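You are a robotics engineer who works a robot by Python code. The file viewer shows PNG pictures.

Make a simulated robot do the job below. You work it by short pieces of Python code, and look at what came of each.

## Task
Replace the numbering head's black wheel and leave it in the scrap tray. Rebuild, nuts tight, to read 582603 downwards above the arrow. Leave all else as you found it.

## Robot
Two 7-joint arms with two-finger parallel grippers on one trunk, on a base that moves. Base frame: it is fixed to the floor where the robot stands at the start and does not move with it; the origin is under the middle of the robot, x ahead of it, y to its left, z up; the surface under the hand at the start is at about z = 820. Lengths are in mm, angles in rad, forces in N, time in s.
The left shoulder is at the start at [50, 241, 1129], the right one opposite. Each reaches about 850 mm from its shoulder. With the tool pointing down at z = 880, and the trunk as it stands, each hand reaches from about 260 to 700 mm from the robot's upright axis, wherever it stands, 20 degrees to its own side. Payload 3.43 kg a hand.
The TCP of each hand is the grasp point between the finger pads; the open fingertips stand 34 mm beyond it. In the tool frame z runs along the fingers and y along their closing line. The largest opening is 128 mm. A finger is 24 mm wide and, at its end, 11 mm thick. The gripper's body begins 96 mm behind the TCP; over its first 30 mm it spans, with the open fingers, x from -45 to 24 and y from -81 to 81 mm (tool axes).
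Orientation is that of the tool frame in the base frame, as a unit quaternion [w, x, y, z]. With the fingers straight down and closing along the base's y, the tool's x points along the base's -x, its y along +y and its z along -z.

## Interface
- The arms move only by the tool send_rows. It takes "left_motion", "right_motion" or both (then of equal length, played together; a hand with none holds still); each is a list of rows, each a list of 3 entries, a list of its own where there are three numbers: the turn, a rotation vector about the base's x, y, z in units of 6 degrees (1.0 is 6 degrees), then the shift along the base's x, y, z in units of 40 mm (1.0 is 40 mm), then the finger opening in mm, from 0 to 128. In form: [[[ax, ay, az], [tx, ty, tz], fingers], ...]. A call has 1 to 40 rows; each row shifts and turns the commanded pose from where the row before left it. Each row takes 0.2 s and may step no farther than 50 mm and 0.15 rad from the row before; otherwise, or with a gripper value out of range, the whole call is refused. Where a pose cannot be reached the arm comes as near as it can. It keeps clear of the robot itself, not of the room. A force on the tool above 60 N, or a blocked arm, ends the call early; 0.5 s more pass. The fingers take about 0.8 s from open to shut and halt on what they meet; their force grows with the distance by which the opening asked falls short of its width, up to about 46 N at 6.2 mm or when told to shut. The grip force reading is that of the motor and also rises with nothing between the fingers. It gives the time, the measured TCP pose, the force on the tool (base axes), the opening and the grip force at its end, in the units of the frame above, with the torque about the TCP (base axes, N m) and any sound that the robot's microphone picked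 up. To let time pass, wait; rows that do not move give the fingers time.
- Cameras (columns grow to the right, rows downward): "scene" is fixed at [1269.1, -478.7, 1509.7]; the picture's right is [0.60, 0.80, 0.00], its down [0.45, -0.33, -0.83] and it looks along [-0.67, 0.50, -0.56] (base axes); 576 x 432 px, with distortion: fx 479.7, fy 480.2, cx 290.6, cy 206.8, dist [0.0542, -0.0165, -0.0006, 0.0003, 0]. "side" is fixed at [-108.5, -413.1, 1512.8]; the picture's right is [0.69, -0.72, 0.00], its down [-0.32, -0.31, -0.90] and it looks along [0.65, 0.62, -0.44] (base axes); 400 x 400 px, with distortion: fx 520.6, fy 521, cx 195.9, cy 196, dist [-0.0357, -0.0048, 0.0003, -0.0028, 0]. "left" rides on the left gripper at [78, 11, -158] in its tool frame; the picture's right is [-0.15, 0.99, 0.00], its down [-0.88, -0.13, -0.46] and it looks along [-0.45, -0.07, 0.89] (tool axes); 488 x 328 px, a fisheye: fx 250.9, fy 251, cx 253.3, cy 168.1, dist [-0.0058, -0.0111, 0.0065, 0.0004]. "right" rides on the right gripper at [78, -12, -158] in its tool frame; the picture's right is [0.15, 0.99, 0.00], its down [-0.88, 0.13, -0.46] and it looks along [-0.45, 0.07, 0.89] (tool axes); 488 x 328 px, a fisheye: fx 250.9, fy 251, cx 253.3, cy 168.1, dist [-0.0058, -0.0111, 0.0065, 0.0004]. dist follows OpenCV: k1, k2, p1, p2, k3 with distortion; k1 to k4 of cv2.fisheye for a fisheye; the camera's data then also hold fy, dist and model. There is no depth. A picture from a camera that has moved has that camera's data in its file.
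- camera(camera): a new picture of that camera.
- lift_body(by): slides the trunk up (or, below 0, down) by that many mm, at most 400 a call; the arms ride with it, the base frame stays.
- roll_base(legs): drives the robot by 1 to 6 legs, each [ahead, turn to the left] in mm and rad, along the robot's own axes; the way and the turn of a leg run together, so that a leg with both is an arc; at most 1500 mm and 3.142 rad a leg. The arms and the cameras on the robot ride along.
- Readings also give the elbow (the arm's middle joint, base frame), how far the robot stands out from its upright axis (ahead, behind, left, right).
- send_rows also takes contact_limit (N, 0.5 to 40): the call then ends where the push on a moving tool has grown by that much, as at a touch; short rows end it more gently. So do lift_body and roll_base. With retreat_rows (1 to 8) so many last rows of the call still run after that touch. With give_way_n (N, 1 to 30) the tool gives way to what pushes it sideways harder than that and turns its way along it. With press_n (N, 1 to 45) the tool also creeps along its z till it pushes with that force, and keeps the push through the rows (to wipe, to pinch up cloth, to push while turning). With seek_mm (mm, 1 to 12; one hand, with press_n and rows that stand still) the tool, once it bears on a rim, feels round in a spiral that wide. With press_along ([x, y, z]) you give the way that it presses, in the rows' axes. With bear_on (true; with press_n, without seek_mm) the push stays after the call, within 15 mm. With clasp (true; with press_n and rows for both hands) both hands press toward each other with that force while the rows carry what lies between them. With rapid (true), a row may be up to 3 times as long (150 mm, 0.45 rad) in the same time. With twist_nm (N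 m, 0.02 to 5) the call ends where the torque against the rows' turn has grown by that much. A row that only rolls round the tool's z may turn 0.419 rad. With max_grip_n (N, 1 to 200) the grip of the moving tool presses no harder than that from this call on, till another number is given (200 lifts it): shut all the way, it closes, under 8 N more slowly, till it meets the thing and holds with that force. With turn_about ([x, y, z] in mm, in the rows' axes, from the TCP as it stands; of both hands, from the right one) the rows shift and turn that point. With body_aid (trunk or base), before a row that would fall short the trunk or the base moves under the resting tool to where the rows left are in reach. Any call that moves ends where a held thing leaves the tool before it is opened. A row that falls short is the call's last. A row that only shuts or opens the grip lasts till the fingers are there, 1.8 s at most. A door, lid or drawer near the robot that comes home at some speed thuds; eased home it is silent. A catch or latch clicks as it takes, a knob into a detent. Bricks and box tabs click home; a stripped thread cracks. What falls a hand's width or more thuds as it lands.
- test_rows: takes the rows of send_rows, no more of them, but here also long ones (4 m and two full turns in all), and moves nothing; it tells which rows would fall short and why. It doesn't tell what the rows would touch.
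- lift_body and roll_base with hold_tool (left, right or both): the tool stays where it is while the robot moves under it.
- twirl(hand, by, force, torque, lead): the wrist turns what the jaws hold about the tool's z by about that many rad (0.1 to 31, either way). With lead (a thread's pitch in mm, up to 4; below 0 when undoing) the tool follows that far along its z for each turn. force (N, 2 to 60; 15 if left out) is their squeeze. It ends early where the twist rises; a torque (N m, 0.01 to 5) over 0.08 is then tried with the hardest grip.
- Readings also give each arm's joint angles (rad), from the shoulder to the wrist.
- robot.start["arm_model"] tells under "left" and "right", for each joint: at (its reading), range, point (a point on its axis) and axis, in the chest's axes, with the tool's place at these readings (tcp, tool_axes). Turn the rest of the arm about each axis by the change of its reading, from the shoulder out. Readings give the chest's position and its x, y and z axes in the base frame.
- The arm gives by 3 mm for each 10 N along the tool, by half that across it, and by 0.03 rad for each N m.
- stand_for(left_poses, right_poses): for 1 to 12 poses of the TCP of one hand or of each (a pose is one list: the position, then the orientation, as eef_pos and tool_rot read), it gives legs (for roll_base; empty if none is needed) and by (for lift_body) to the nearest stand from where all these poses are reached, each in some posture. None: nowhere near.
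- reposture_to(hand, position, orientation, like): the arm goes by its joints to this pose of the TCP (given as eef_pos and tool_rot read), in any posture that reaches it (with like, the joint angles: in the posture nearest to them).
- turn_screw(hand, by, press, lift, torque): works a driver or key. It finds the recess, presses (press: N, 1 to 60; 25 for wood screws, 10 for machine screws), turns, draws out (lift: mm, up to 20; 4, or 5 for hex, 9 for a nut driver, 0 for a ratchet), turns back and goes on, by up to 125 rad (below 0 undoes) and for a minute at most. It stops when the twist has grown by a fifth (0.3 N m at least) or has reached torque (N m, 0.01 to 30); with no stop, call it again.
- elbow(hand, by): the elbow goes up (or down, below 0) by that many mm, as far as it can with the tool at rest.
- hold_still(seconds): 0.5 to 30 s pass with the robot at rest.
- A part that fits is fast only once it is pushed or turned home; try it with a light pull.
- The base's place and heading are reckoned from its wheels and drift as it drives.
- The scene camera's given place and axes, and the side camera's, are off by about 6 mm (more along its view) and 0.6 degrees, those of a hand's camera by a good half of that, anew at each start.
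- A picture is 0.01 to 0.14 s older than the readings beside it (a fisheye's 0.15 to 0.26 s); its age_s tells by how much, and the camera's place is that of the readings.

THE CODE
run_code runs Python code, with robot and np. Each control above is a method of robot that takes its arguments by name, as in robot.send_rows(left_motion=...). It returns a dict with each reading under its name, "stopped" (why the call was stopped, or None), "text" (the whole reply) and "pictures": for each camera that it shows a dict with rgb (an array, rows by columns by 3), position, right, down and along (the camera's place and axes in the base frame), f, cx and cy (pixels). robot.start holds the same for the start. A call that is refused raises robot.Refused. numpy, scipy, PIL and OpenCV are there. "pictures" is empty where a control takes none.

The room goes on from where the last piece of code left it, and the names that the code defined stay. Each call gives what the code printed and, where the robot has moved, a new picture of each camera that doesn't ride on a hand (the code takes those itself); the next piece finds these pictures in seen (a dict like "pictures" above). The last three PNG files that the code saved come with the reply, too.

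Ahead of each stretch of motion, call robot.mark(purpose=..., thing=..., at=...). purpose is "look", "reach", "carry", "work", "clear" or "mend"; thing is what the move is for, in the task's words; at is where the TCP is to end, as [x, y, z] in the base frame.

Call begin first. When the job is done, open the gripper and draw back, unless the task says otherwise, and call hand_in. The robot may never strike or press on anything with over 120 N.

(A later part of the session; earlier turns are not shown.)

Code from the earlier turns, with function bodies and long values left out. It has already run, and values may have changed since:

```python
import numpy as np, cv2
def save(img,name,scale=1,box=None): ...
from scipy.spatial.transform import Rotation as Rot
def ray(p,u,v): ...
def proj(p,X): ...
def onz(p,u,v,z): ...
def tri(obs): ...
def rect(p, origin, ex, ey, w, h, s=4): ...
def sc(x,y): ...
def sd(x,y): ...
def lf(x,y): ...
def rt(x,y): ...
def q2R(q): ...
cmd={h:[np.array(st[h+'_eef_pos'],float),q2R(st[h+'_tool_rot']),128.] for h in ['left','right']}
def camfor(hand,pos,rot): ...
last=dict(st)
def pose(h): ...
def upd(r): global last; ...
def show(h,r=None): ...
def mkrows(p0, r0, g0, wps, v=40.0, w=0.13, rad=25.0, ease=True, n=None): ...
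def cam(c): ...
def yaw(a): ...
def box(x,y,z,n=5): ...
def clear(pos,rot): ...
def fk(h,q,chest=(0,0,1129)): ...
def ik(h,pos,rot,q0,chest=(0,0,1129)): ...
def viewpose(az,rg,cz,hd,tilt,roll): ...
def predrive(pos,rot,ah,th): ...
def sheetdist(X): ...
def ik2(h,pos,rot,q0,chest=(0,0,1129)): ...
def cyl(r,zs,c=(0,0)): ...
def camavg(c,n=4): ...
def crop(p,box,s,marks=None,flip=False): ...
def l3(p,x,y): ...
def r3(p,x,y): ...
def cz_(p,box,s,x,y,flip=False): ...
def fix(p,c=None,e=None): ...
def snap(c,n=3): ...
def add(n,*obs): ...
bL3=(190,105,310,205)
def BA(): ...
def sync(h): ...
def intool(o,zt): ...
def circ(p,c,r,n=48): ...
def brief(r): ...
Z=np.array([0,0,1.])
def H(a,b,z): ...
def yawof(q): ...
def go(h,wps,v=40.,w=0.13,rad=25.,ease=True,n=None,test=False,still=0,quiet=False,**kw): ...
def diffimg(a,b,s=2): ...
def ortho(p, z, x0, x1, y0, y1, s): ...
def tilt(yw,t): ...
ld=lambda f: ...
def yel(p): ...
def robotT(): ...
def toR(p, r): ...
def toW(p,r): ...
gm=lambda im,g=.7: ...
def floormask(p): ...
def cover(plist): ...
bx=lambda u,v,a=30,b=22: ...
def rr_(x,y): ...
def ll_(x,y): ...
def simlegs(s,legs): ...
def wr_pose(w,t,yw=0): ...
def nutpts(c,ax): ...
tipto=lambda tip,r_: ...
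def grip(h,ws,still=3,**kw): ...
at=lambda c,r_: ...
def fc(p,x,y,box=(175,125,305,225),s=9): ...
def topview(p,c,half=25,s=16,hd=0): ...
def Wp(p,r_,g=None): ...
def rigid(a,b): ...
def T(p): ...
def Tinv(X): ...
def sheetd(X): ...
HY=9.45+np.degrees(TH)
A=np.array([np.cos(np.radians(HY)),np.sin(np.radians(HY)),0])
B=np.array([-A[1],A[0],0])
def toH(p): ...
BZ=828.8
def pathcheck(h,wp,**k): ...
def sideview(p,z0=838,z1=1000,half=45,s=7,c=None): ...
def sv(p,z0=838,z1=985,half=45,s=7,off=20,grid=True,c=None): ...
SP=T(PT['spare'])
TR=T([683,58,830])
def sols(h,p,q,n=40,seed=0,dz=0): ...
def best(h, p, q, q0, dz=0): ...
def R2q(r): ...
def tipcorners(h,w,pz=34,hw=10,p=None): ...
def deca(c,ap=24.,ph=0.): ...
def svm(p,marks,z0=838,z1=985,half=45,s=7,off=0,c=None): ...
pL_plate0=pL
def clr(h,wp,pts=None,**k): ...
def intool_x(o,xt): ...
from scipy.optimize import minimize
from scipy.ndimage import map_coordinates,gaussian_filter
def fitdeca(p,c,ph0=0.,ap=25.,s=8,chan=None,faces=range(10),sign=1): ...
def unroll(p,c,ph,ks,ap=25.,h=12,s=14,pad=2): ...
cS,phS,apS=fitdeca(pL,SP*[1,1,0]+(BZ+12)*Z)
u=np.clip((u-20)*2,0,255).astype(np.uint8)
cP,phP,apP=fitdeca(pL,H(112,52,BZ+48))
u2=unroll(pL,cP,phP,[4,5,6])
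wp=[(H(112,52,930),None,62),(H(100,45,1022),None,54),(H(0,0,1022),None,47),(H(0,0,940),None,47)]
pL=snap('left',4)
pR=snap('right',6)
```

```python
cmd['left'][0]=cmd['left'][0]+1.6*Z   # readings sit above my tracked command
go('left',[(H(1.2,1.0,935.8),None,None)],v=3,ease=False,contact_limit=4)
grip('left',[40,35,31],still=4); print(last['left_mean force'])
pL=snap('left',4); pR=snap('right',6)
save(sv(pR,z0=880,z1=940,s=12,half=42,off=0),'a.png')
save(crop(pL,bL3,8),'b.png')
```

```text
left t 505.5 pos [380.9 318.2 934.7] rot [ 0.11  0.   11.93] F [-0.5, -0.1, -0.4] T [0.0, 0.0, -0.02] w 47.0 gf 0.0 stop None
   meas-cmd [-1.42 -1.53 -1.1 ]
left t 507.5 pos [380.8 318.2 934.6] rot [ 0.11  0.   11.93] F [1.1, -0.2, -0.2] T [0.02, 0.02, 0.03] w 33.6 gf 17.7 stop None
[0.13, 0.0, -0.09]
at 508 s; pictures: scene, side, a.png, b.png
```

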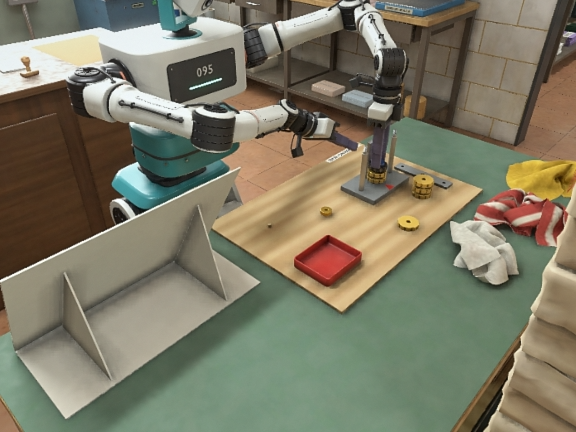

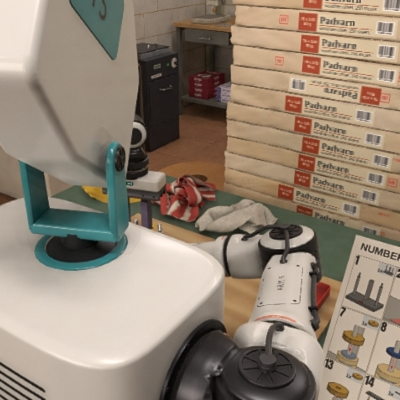

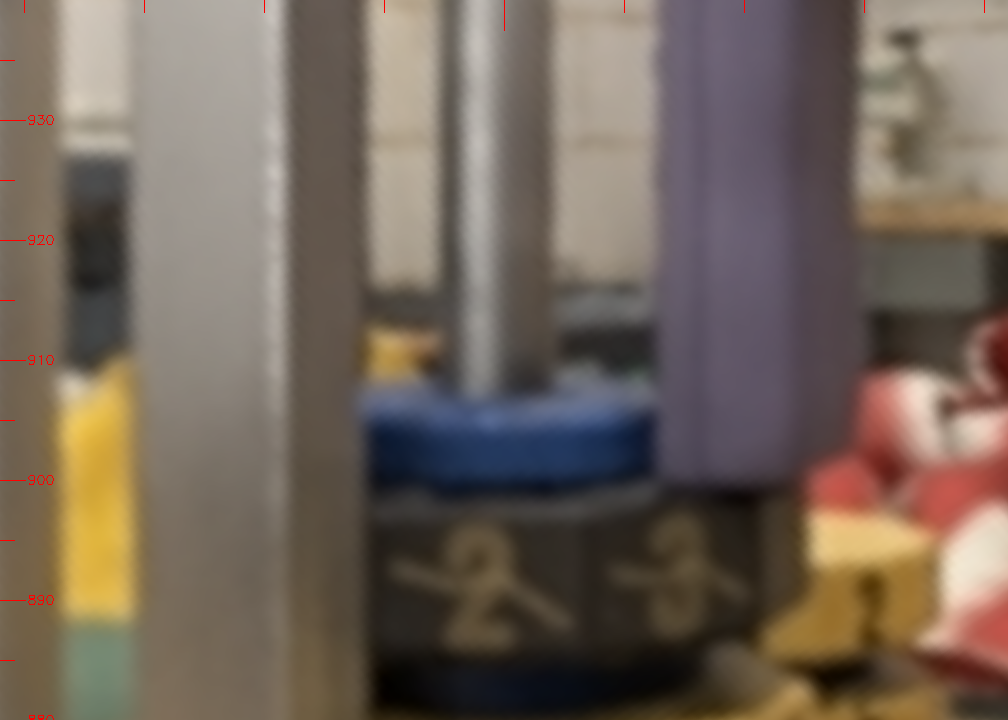

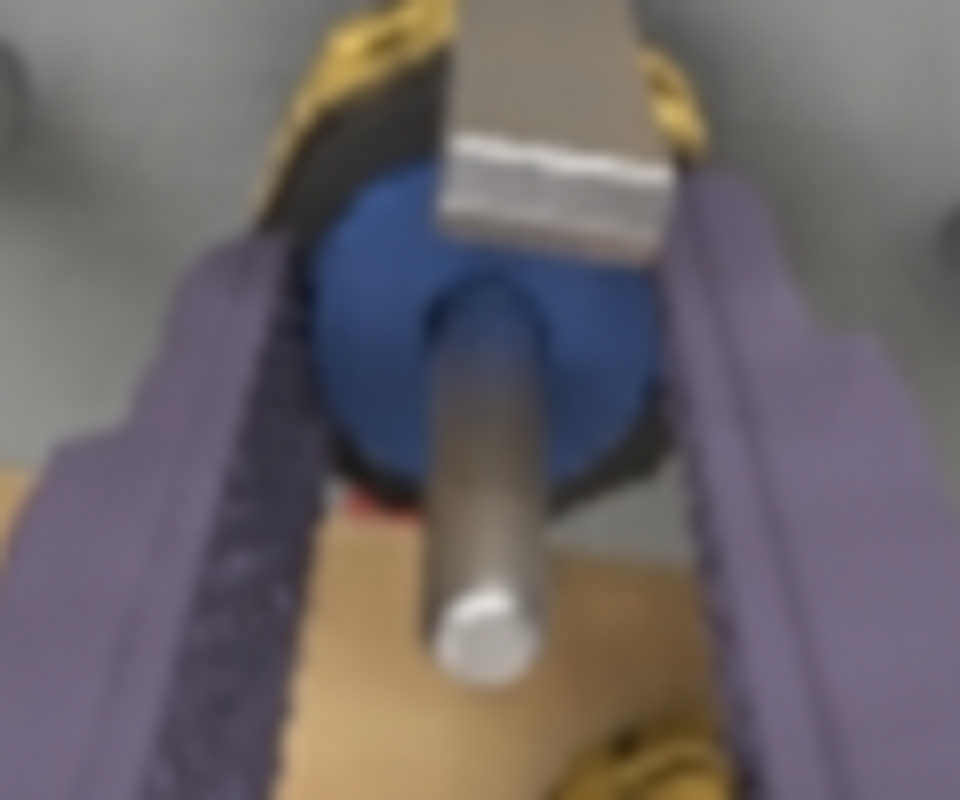

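```python
print([ (toH(c).round(1),round(ph,1),round(ap,1)) for c,ph,ap in [fitdeca(pL_plate0,cS,-4)]])
pL_sp0=pL
robot.mark(purpose='carry',thing='spacer',at=(cS+34*Z).tolist())
go('left',[(H(1.2,1.0,1008),None,None)],v=5,ease=False,contact_limit=6)
if not last['stopped']:
    wp=[(H(4,0,1024),None,None),(H(70,-30,1024),None,None),(cS*[1,1,0]+950*Z,None,None),(cS*[1,1,0]+897*Z,None,None)]
    print(clr('left',wp,v=28))
    r=go('left',wp,v=28,test=True)
    if 'every row' in r['text']:
        go('left',wp,v=28,still=3)
        print(last['left_joint angles'],last['chest position'])
pL=snap('left',6)
save(topview(pL,cS,half=40,s=12,hd=HY),'a.png'); save(crop(pL,(0,0,488,328),3),'b.png')
```

```text
[(array([163.2, -90.3, 840.8]), np.float64(-4.3), np.float64(25.1))]
left t 510.9 pos [ 382.5  319.9 1006.6] rot [ 0.11  0.   11.93] F [-0.2, 0.5, -0.2] T [0.0, 0.02, 0.02] w 33.6 gf 17.9 stop None
   meas-cmd [ 0.18  0.17 -1.4 ]
[20, 25, 35, 54, 73, 90, 105, 122, 135, 123, 108, 100]
12 every row is in reach
left t 514.0 pos [531.3 212.4 897.5] rot [ 0.11  0.   11.93] F [0.5, -0.6, -0.2] T [0.03, 0.01, 0.01] w 33.6 gf 17.9 stop None
   meas-cmd [-0.89  1.22  0.5 ]
[1.686, 0.183, -1.962, 0.579, 1.943, -1.47, 0.656] [-127.8, 80.3, 1127.1]
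at 514 s; pictures: scene, side, a.png, b.png
```

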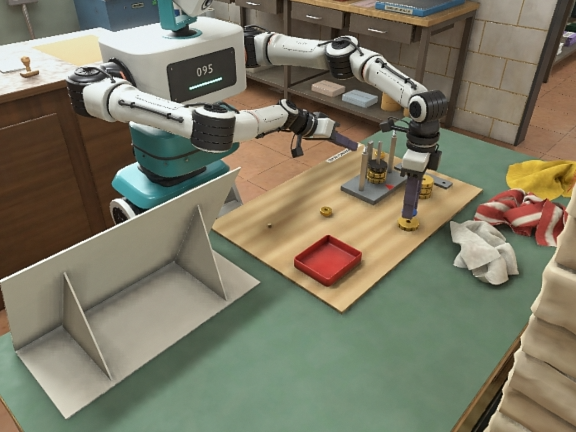

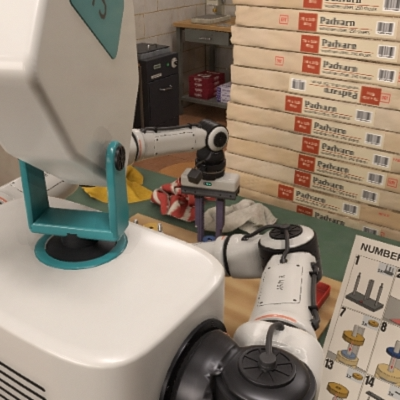

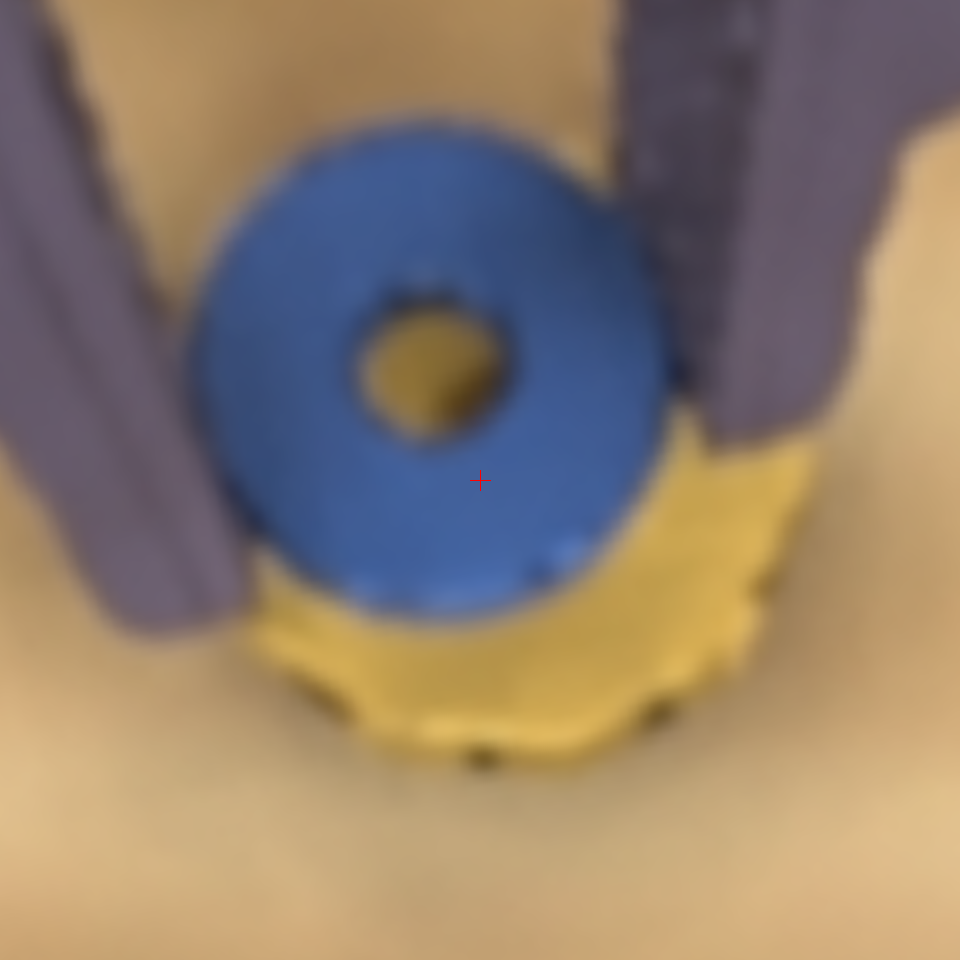

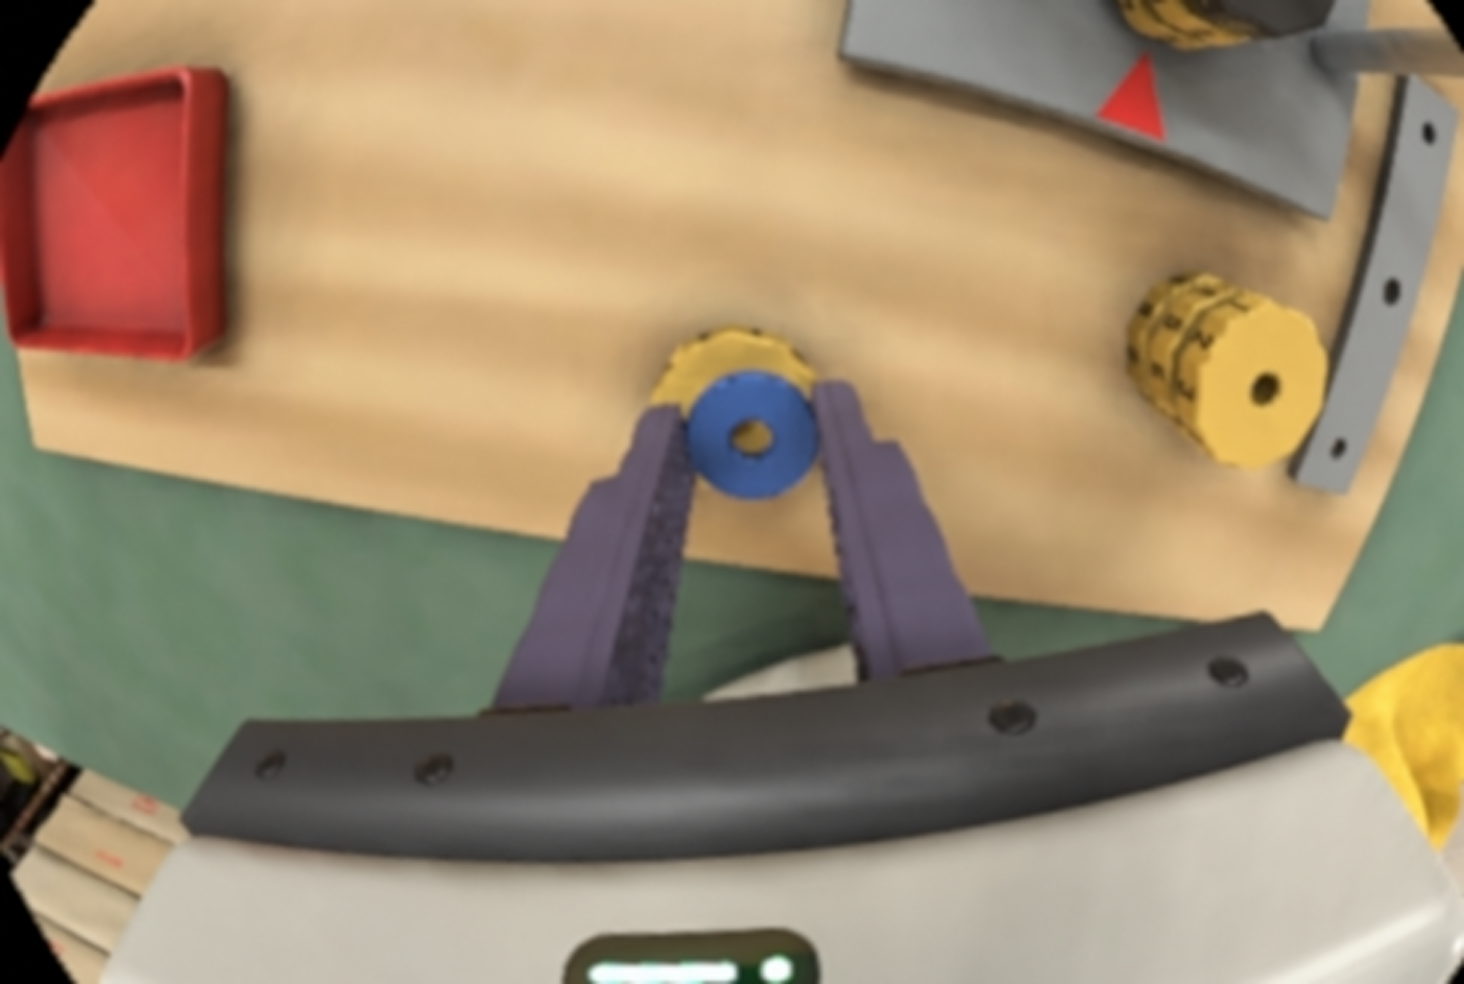

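```python
def fitcirc(p,c,r0,chan,s=8,angs=None):
    half=30; im=topview(p,c,half=half,s=s,hd=HY).astype(float)
    g=gaussian_filter(chan(im),1.5); angs=np.radians(np.arange(0,360,6) if angs is None else angs)
    def score(x):
        n=np.stack([np.cos(angs),np.sin(angs)],1); tot=0
        for d,sg in((-0.8,1),(0.8,-1)):
            P=x[:2]+n*(x[2]+d); tot+=sg*map_coordinates(g,[(half-P[:,0])*s-.5,(half-P[:,1])*s-.5],order=1).mean()
        return -tot
    r=min((minimize(score,[a,b,r0],method='Nelder-Mead',options=dict(initial_simplex=np.array([a,b,r0])+np.vstack([np.zeros(3),np.diag([1,1,.5])]),xatol=.02,fatol=.01)) for a in(-2,0,2) for b in(-2,0,2)),key=lambda r:r.fun)
    return np.array(c)+r.x[0]*A+r.x[1]*B,r.x[2]
blue=lambda im: im[...,2]-im[...,0]
tp=pose('left')[0]
cB,rB=fitcirc(pL,tp-27.7*Z,17,blue); print('spacer',toH(cB),rB,'tcp',toH(tp))
cB0,rB0=fitcirc(pL_sp0,pL_sp0['tcp'][0]-27.7*Z,17,blue,angs=np.r_[20:140:6,230:340:6]); print('spacer on shaft',toH(cB0),rB0,toH(pL_sp0['tcp'][0]))
def overlay(p,c,sets,half=40,s=12):
    im=topview(p,c,half=half,s=s,hd=HY); f=fix(p)
    for pts in sets:
        Y=[f['position']+(X-f['position'])*(c[2]-f['position'][2])/(X[2]-f['position'][2]) for X in pts]
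        uv=np.array([[(half-(y-c)@B)*s,(half-(y-c)@A)*s] for y in Y])
        cv2.polylines(im,[np.round(uv).astype(np.int32)],True,(255,0,0),1,cv2.LINE_AA)
    return im
c2=cS+2.8*A-1.8*B
save(overlay(pL,cS,[deca(c2,25,-4.5),circ(None,c2,5.5),circ(None,cB,rB),circ(None,cB,5.5)]),'a.png'); print(toH(c2))
```

```text
spacer [159.09 -88.86 869.8 ] 17.61648877265589 tcp [160.73 -89.92 897.5 ]
spacer on shaft [  0.01  -0.52 906.9 ] 17.543980625968175 [ -0.15  -0.68 934.6 ]
[164.54 -92.84 840.8 ]
at 514 s; pictures: a.png
```

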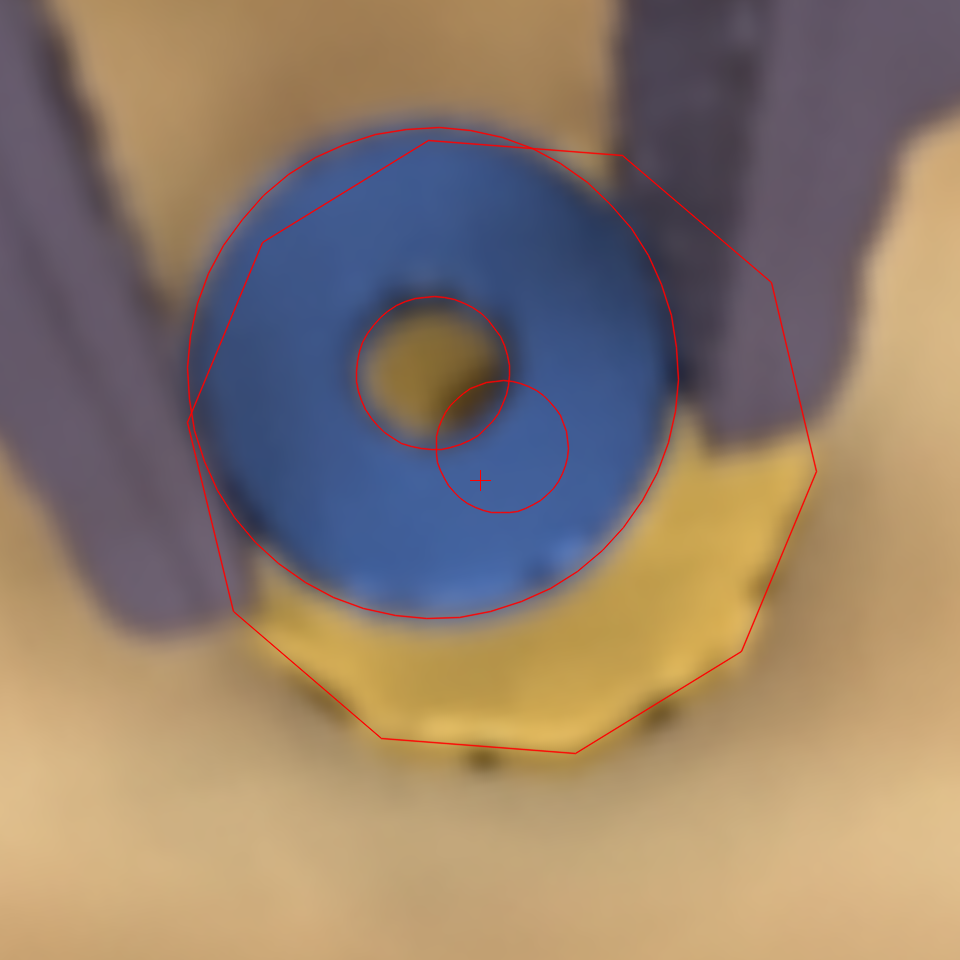

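```python
p0=cmd['left'][0]; p1=p0+5.0*A-4.0*B; p1[2]=878
go('left',[(p1,None,None)],v=8,still=3)
pL=snap('left',6); tp=pose('left')[0]
cB,rB=fitcirc(pL,tp-27.7*Z,17,blue); print('spacer',toH(cB),rB,'tcp',toH(tp))
save(overlay(pL,c2,[deca(c2,25,-4.5),circ(None,c2,5.5),circ(None,cB,rB)]),'a.png'); save(topview(pL,c2,half=40,s=12,hd=HY),'b.png')
```

```text
left t 515.7 pos [537.5 206.5 876.6] rot [ 0.11  0.   11.93] F [0.9, 0.6, -0.5] T [0.07, 0.0, 0.04] w 33.6 gf 18.4 stop None
   meas-cmd [ 0.77 -0.17 -1.4 ]
spacer [163.72 -96.   848.9 ] 17.802019487750375 tcp [167.52 -95.13 876.6 ]
at 516 s; pictures: scene, side, a.png, b.png
```

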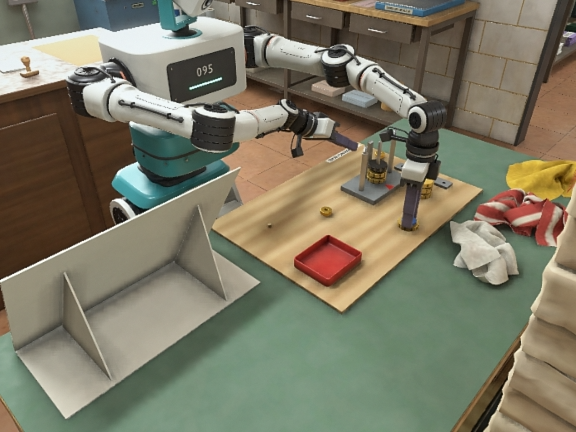

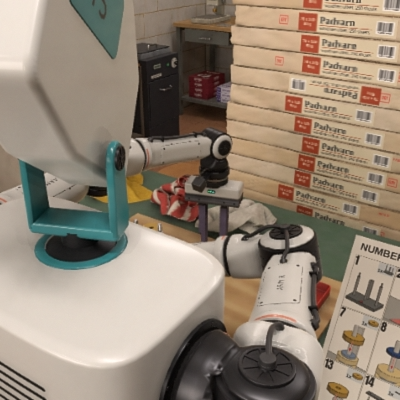

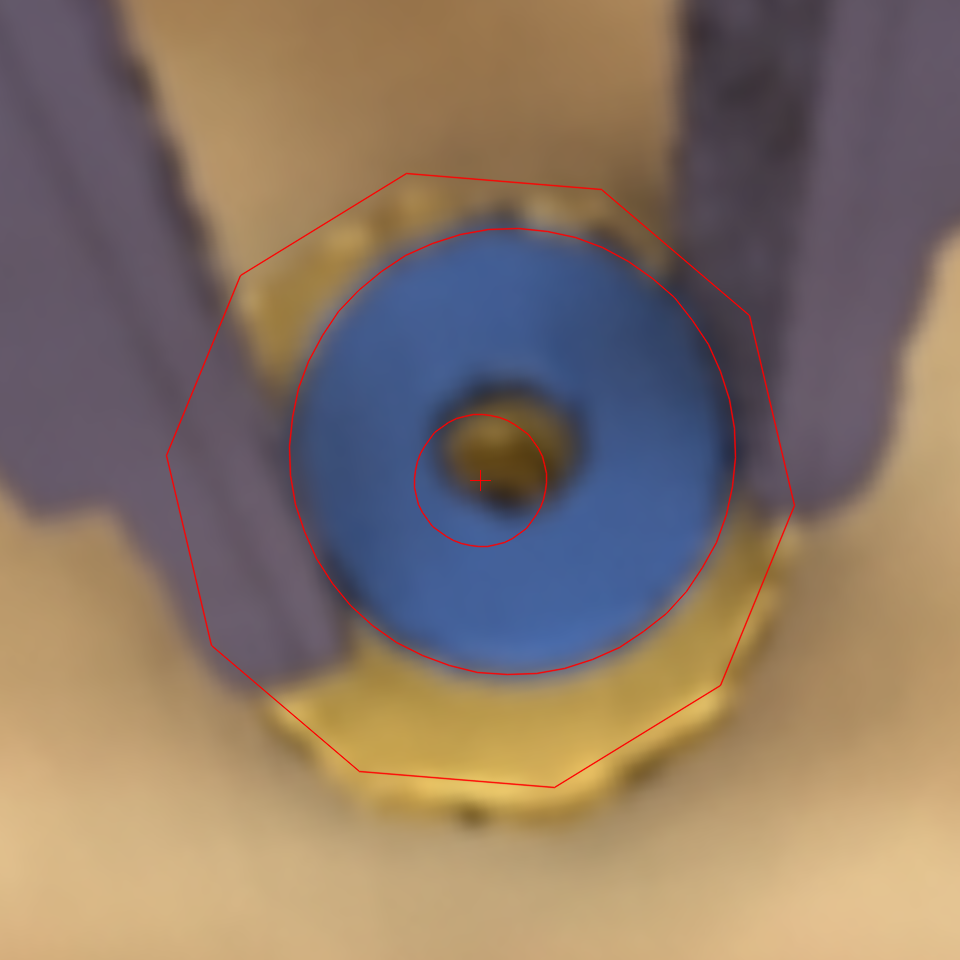

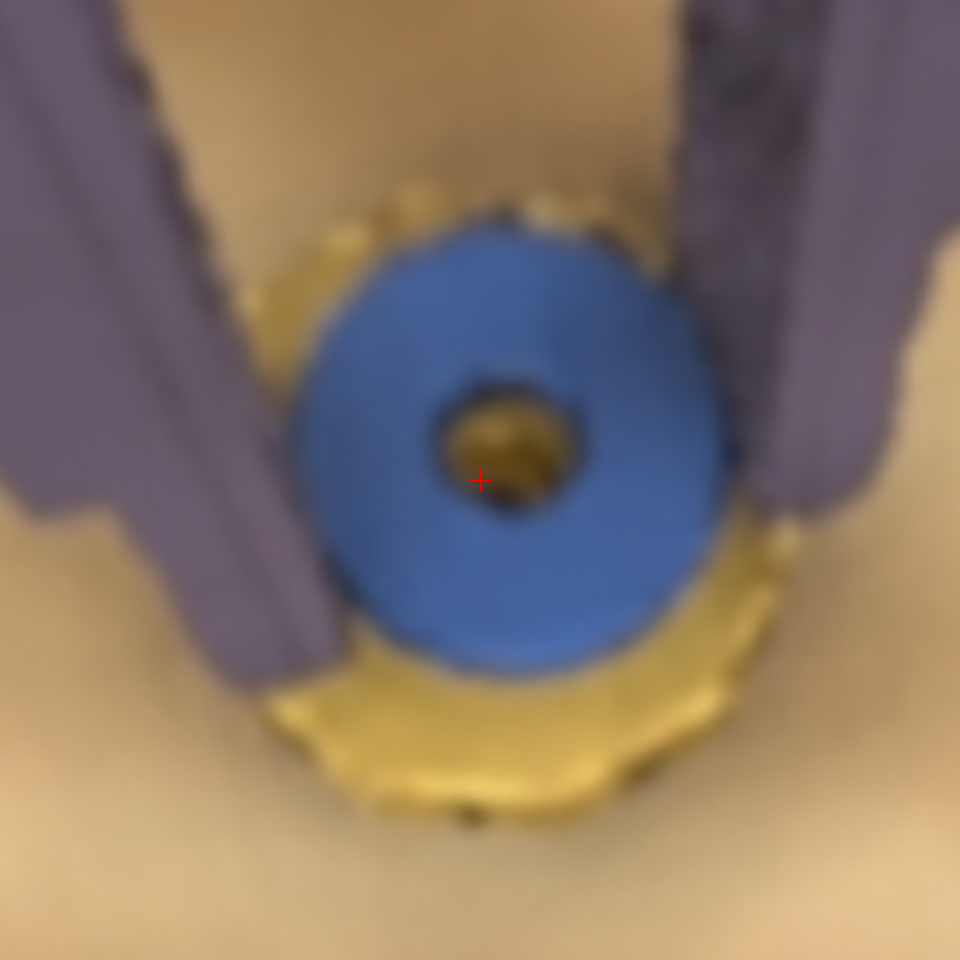

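```python
p1=cmd['left'][0]-0.7*A+2.4*B
go('left',[(p1-0.5*Z,None,None),(p1-9*Z,None,None)],v=1.5,rad=1,ease=False,contact_limit=2.5)
upd(robot.hold_still(seconds=0.5)); show('left'); print(last['left_mean force'])
pL=snap('left',6); tp=pose('left')[0]
cB,rB=fitcirc(pL,tp-27.7*Z,17,blue); print('spacer',toH(cB),rB,'tcp',toH(tp))
c3=cB-6*Z
save(overlay(pL,c3,[deca(c3,25,-4.5),circ(None,c3,5.5),circ(None,cB,rB)]),'a.png'); save(topview(pL,c3,half=40,s=12,hd=HY),'b.png')
```

```text
left t 517.3 pos [536.2 207.9 874.8] rot [ 0.11  0.   11.93] F [0.5, -0.3, -0.8] T [0.0, -0.02, 0.02] w 33.6 gf 17.5 stop stopped in row 5 (left hand): the force on the tool changed by as much as was asked; the commanded pose now lies on the row's line, as far along as the tool got
   meas-cmd [-0.09 -1.23 -0.02]
left t 517.8 pos [536.2 207.8 874.8] rot [ 0.11  0.   11.93] F [0.0, -0.3, 1.2] T [-0.03, 0.02, 0.03] w 33.6 gf 17.9 stop None
[-0.03, 0.15, 0.25]
spacer [163.96 -93.37 847.1 ] 17.71998780910142 tcp [166.09 -93.98 874.8 ]
at 518 s; pictures: scene, side, a.png, b.png
```

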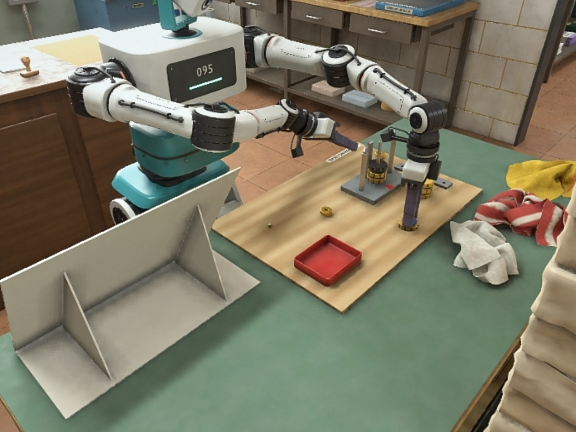

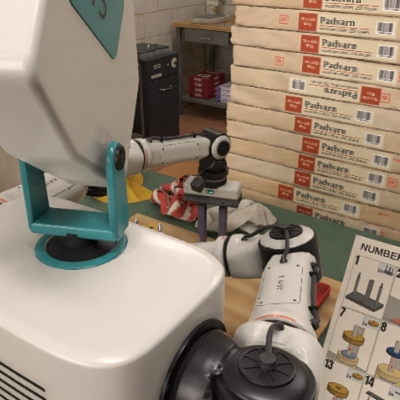

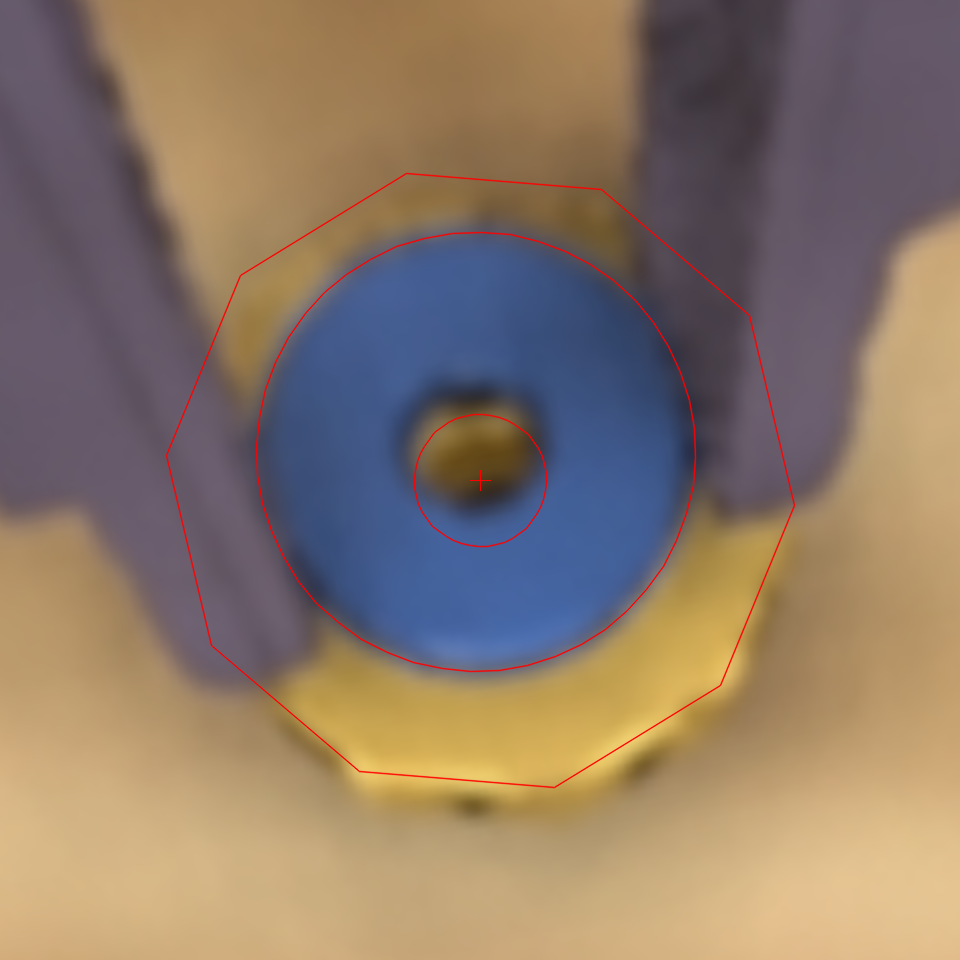

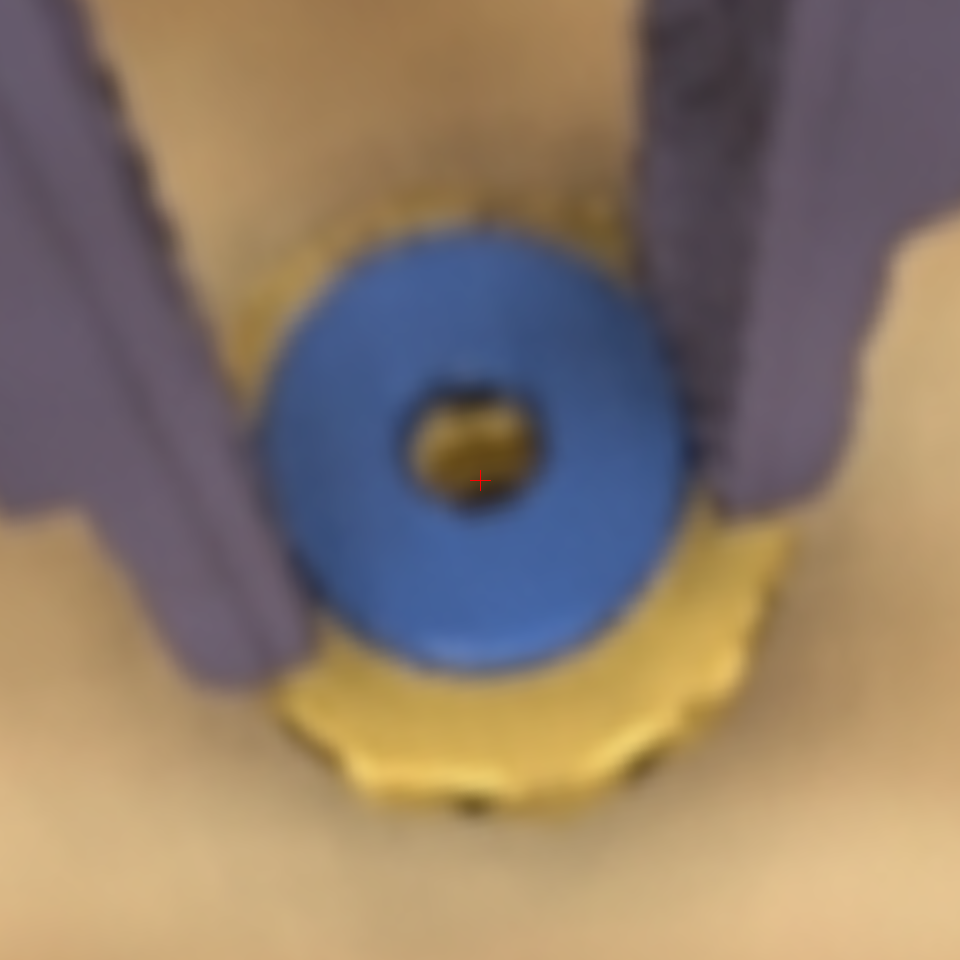

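```python
go('left',[(cmd['left'][0]-0.8*A-0.3*B,None,None)],n=1,quiet=True)
robot.mark(purpose='clear',thing='spacer',at=(cmd['left'][0]+40*Z).tolist())
grip('left',[38,46],still=2)
SPARE_AT=(cmd['left'][0].copy(),pose('left')[0]); pL_spare0=snap('left',6)
save(topview(pL_spare0,c3,half=40,s=12,hd=HY),'c.png')
robot.mark(purpose='reach',thing='black wheel',at=H(0,0,925).tolist())
p0=cmd['left'][0].copy()
wp=[(p0+30*Z,None,50),(H(120,-60,1000),None,58),(H(50,-18,1026),None,62),(H(0.5,0.5,1026),None,62),(H(0.5,0.5,985),None,62)]
print(clr('left',wp,v=36))
go('left',wp,v=36)
if not last['stopped']:
    go('left',[(H(0.5,0.5,925),None,None)],v=20,still=3)
pL=snap('left',4); pR=snap('right',6)
save(svm(pR,tipcorners('left',62),z0=865,z1=935,s=11,half=45),'a.png')
save(crop(pL,bL3,8),'b.png')
```

```text
left t 519.5 pos [536.9 208.5 874.4] rot [ 0.    0.   11.93] F [0.2, -0.9, 1.9] T [-0.07, 0.0, 0.02] w 45.7 gf 0.1 stop None
[99, 111, 124, 115, 100, 78, 51, 31, 23, 1, 1]
left t 522.2 pos [380.7 318.7 985.6] rot [-0.11  0.   11.93] F [-0.7, -0.1, 0.2] T [0.01, -0.01, -0.02] w 61.6 gf 0.2 stop None
   meas-cmd [-0.87 -0.61  0.6 ]
left t 523.8 pos [381.1 316.9 926.2] rot [-0.23  0.11 11.93] F [-0.9, -0.1, -0.3] T [0.01, 0.0, 0.02] w 61.6 gf 0.0 stop None
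   meas-cmd [-0.47 -2.41  1.2 ]
at 524 s; pictures: scene, side, c.png, a.png, b.png
```

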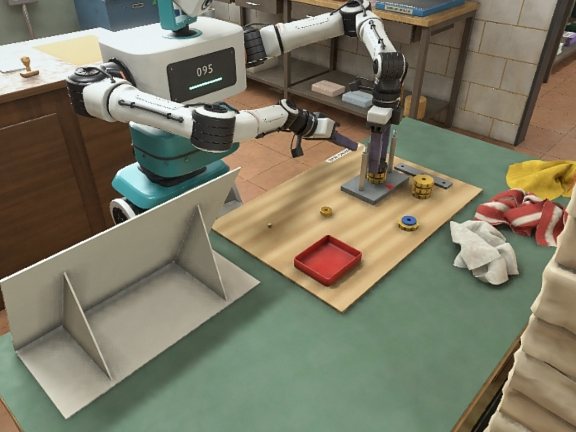

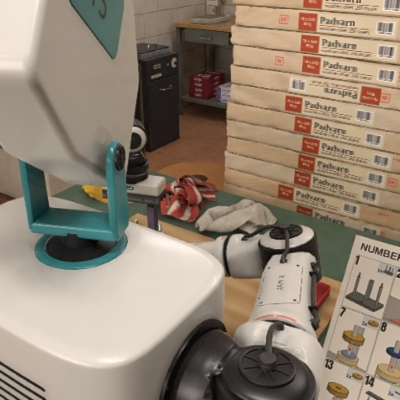

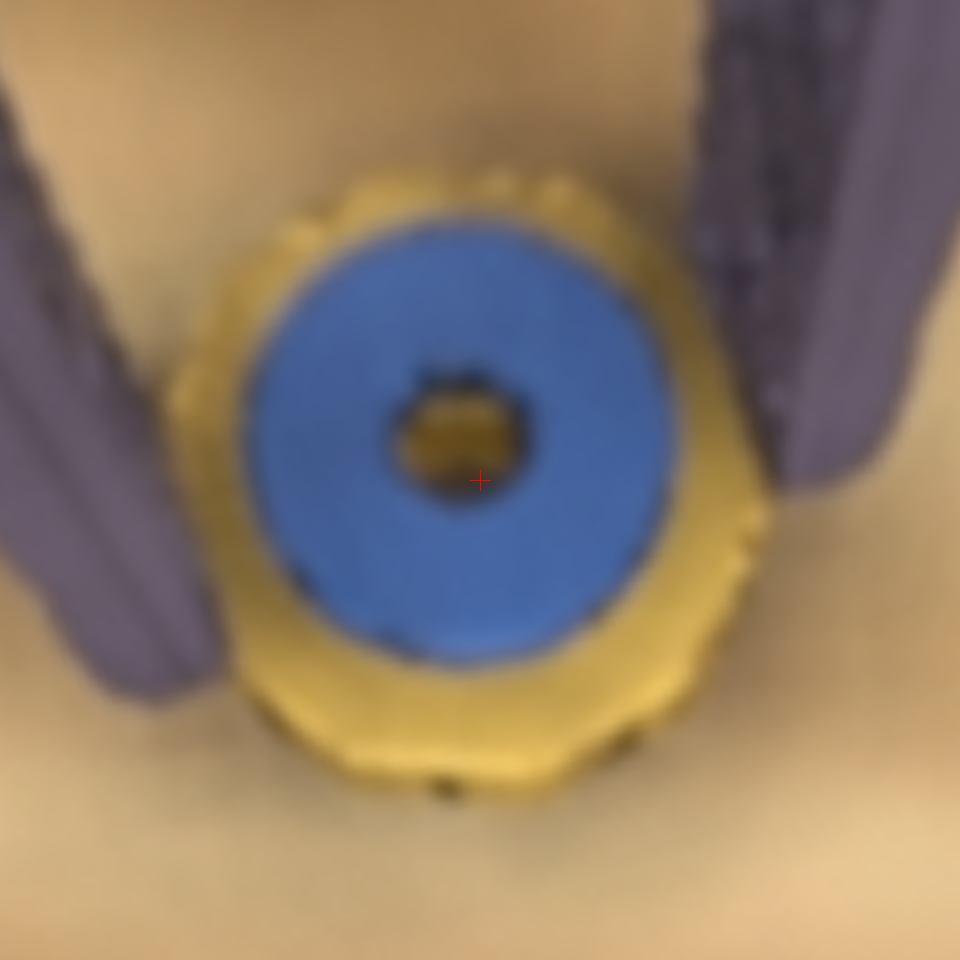

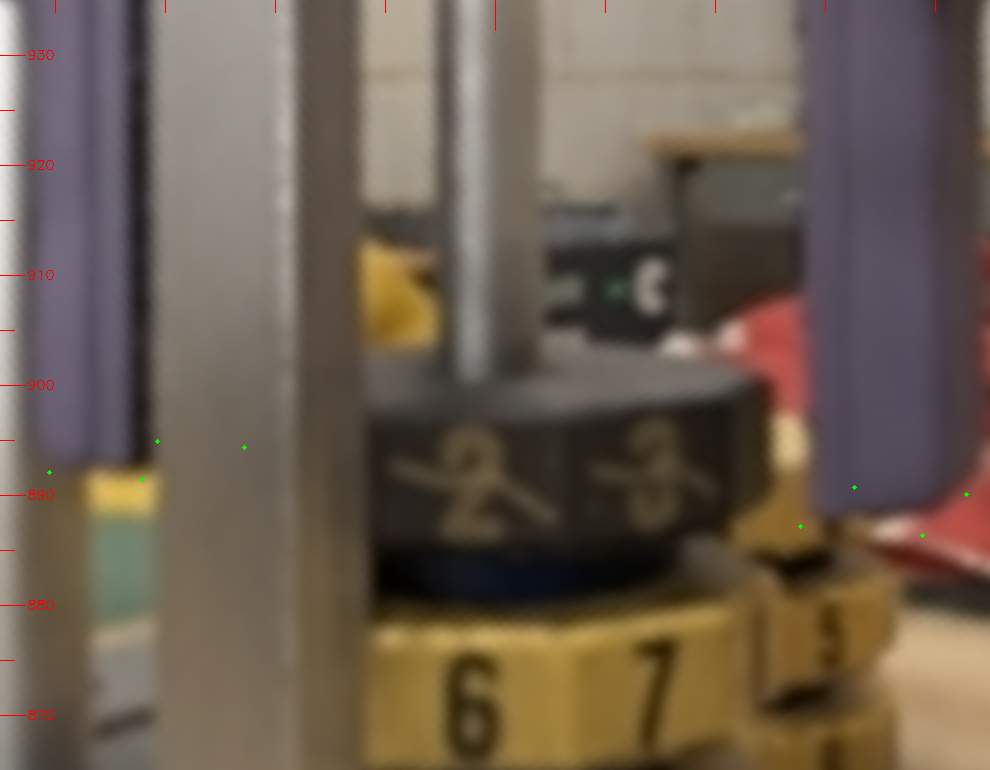

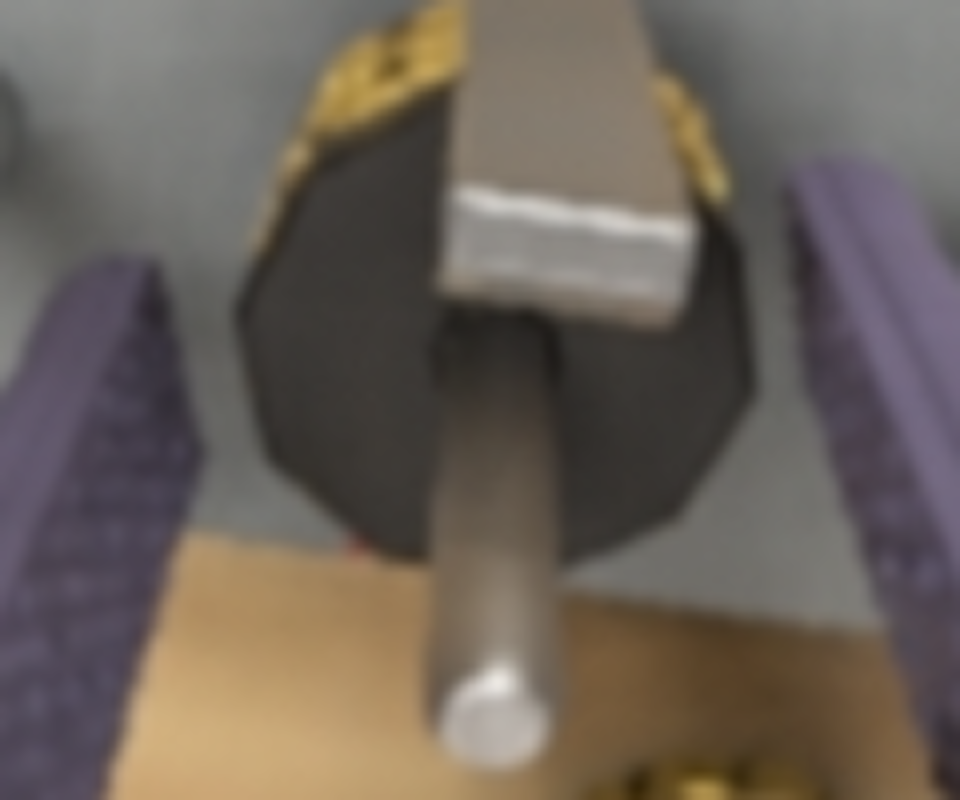

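```python
im=topview(pL_spare0,TR*[1,1,0]+853*Z,half=90,s=5,hd=HY); save(im,'a.png')
im=topview(pL_spare0,TR*[1,1,0]+832*Z,half=90,s=5,hd=HY); save(im,'b.png')
for off in [(0,0),(-12,14)]:
    tg=TR*[1,1,0]+np.r_[off,0]
    wp=[(H(0,0,1022),None,None),(H(60,-25,1022),None,None),(tg+[0,60,960],None,None),(tg+930*Z,None,None),(tg+868*Z,None,None)]
    go('left',wp,v=36,test=True)
```

```text
17 left hand would fall short: row 15 (row 15: the arm would meet the robot's body; short by 31.0 mm and 0.0 rad; no clear posture reaches the last pose from here; it does with the base 100.0 mm ahead and 0.0 to the left; it does with the tool turned by [-0.14, -0.227, 0.0] rad about the base axes; with body_aid the robot looks for a place from which the rows are in reach)
17 every row is in reach
at 524 s; pictures: scene, side, a.png, b.png
```

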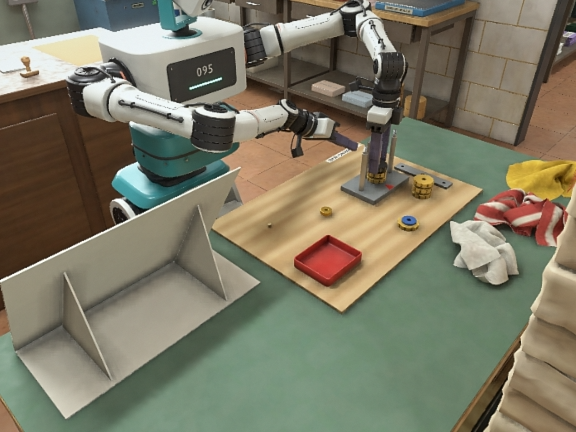

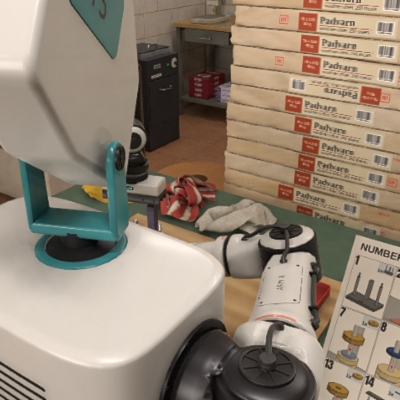

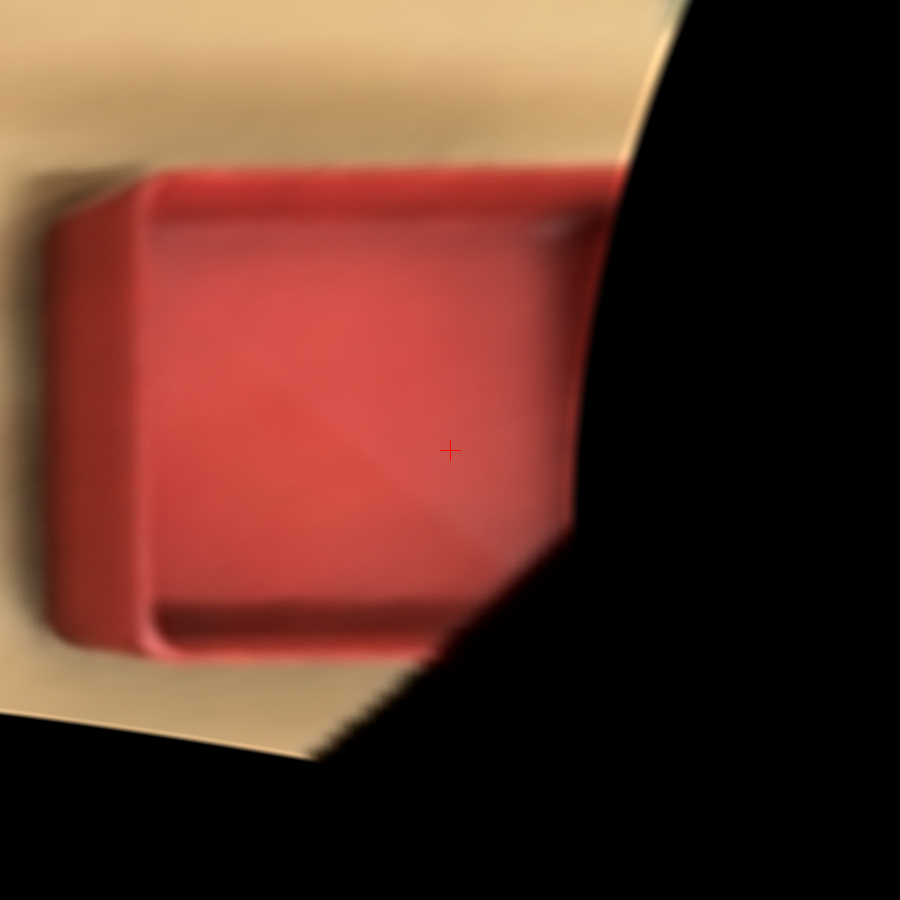

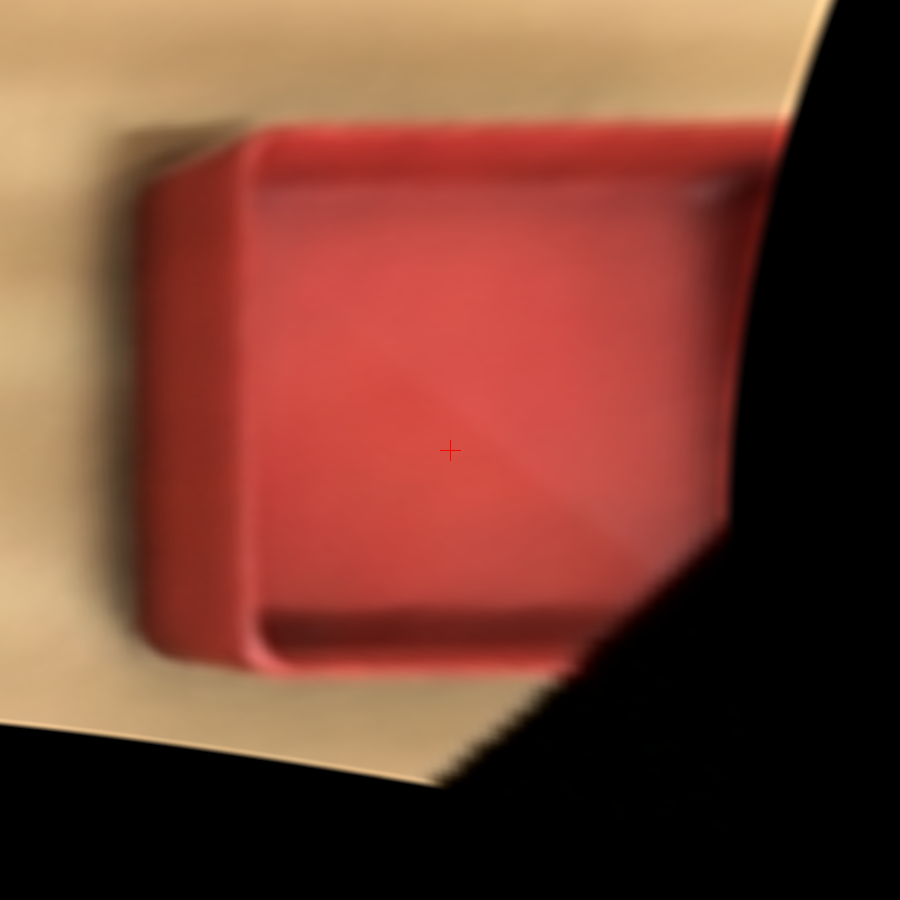

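```python
tg=TR*[1,1,0]-6*A+13*B
dsh=(np.array([-58,318,0])-tg); dsh/=np.linalg.norm(dsh)
for tl in (0,1.5):
    qt=Rot.from_rotvec(np.cross(Z,dsh)*np.radians(tl))*yaw(HY)
    print(qt.apply([0,0,-1]))
    wp=[(H(0,0,1022),None,None),(H(60,-25,1022),None,None),(tg+[0,60,960],qt,None),(tg+930*Z,None,None),(tg+864*Z,None,None)]
    go('left',wp,v=36,test=True)
```

```text
[0. 0. 1.]
17 every row is in reach
[-0.02  0.01  1.  ]
17 every row is in reach
at 524 s; pictures: scene, side
```

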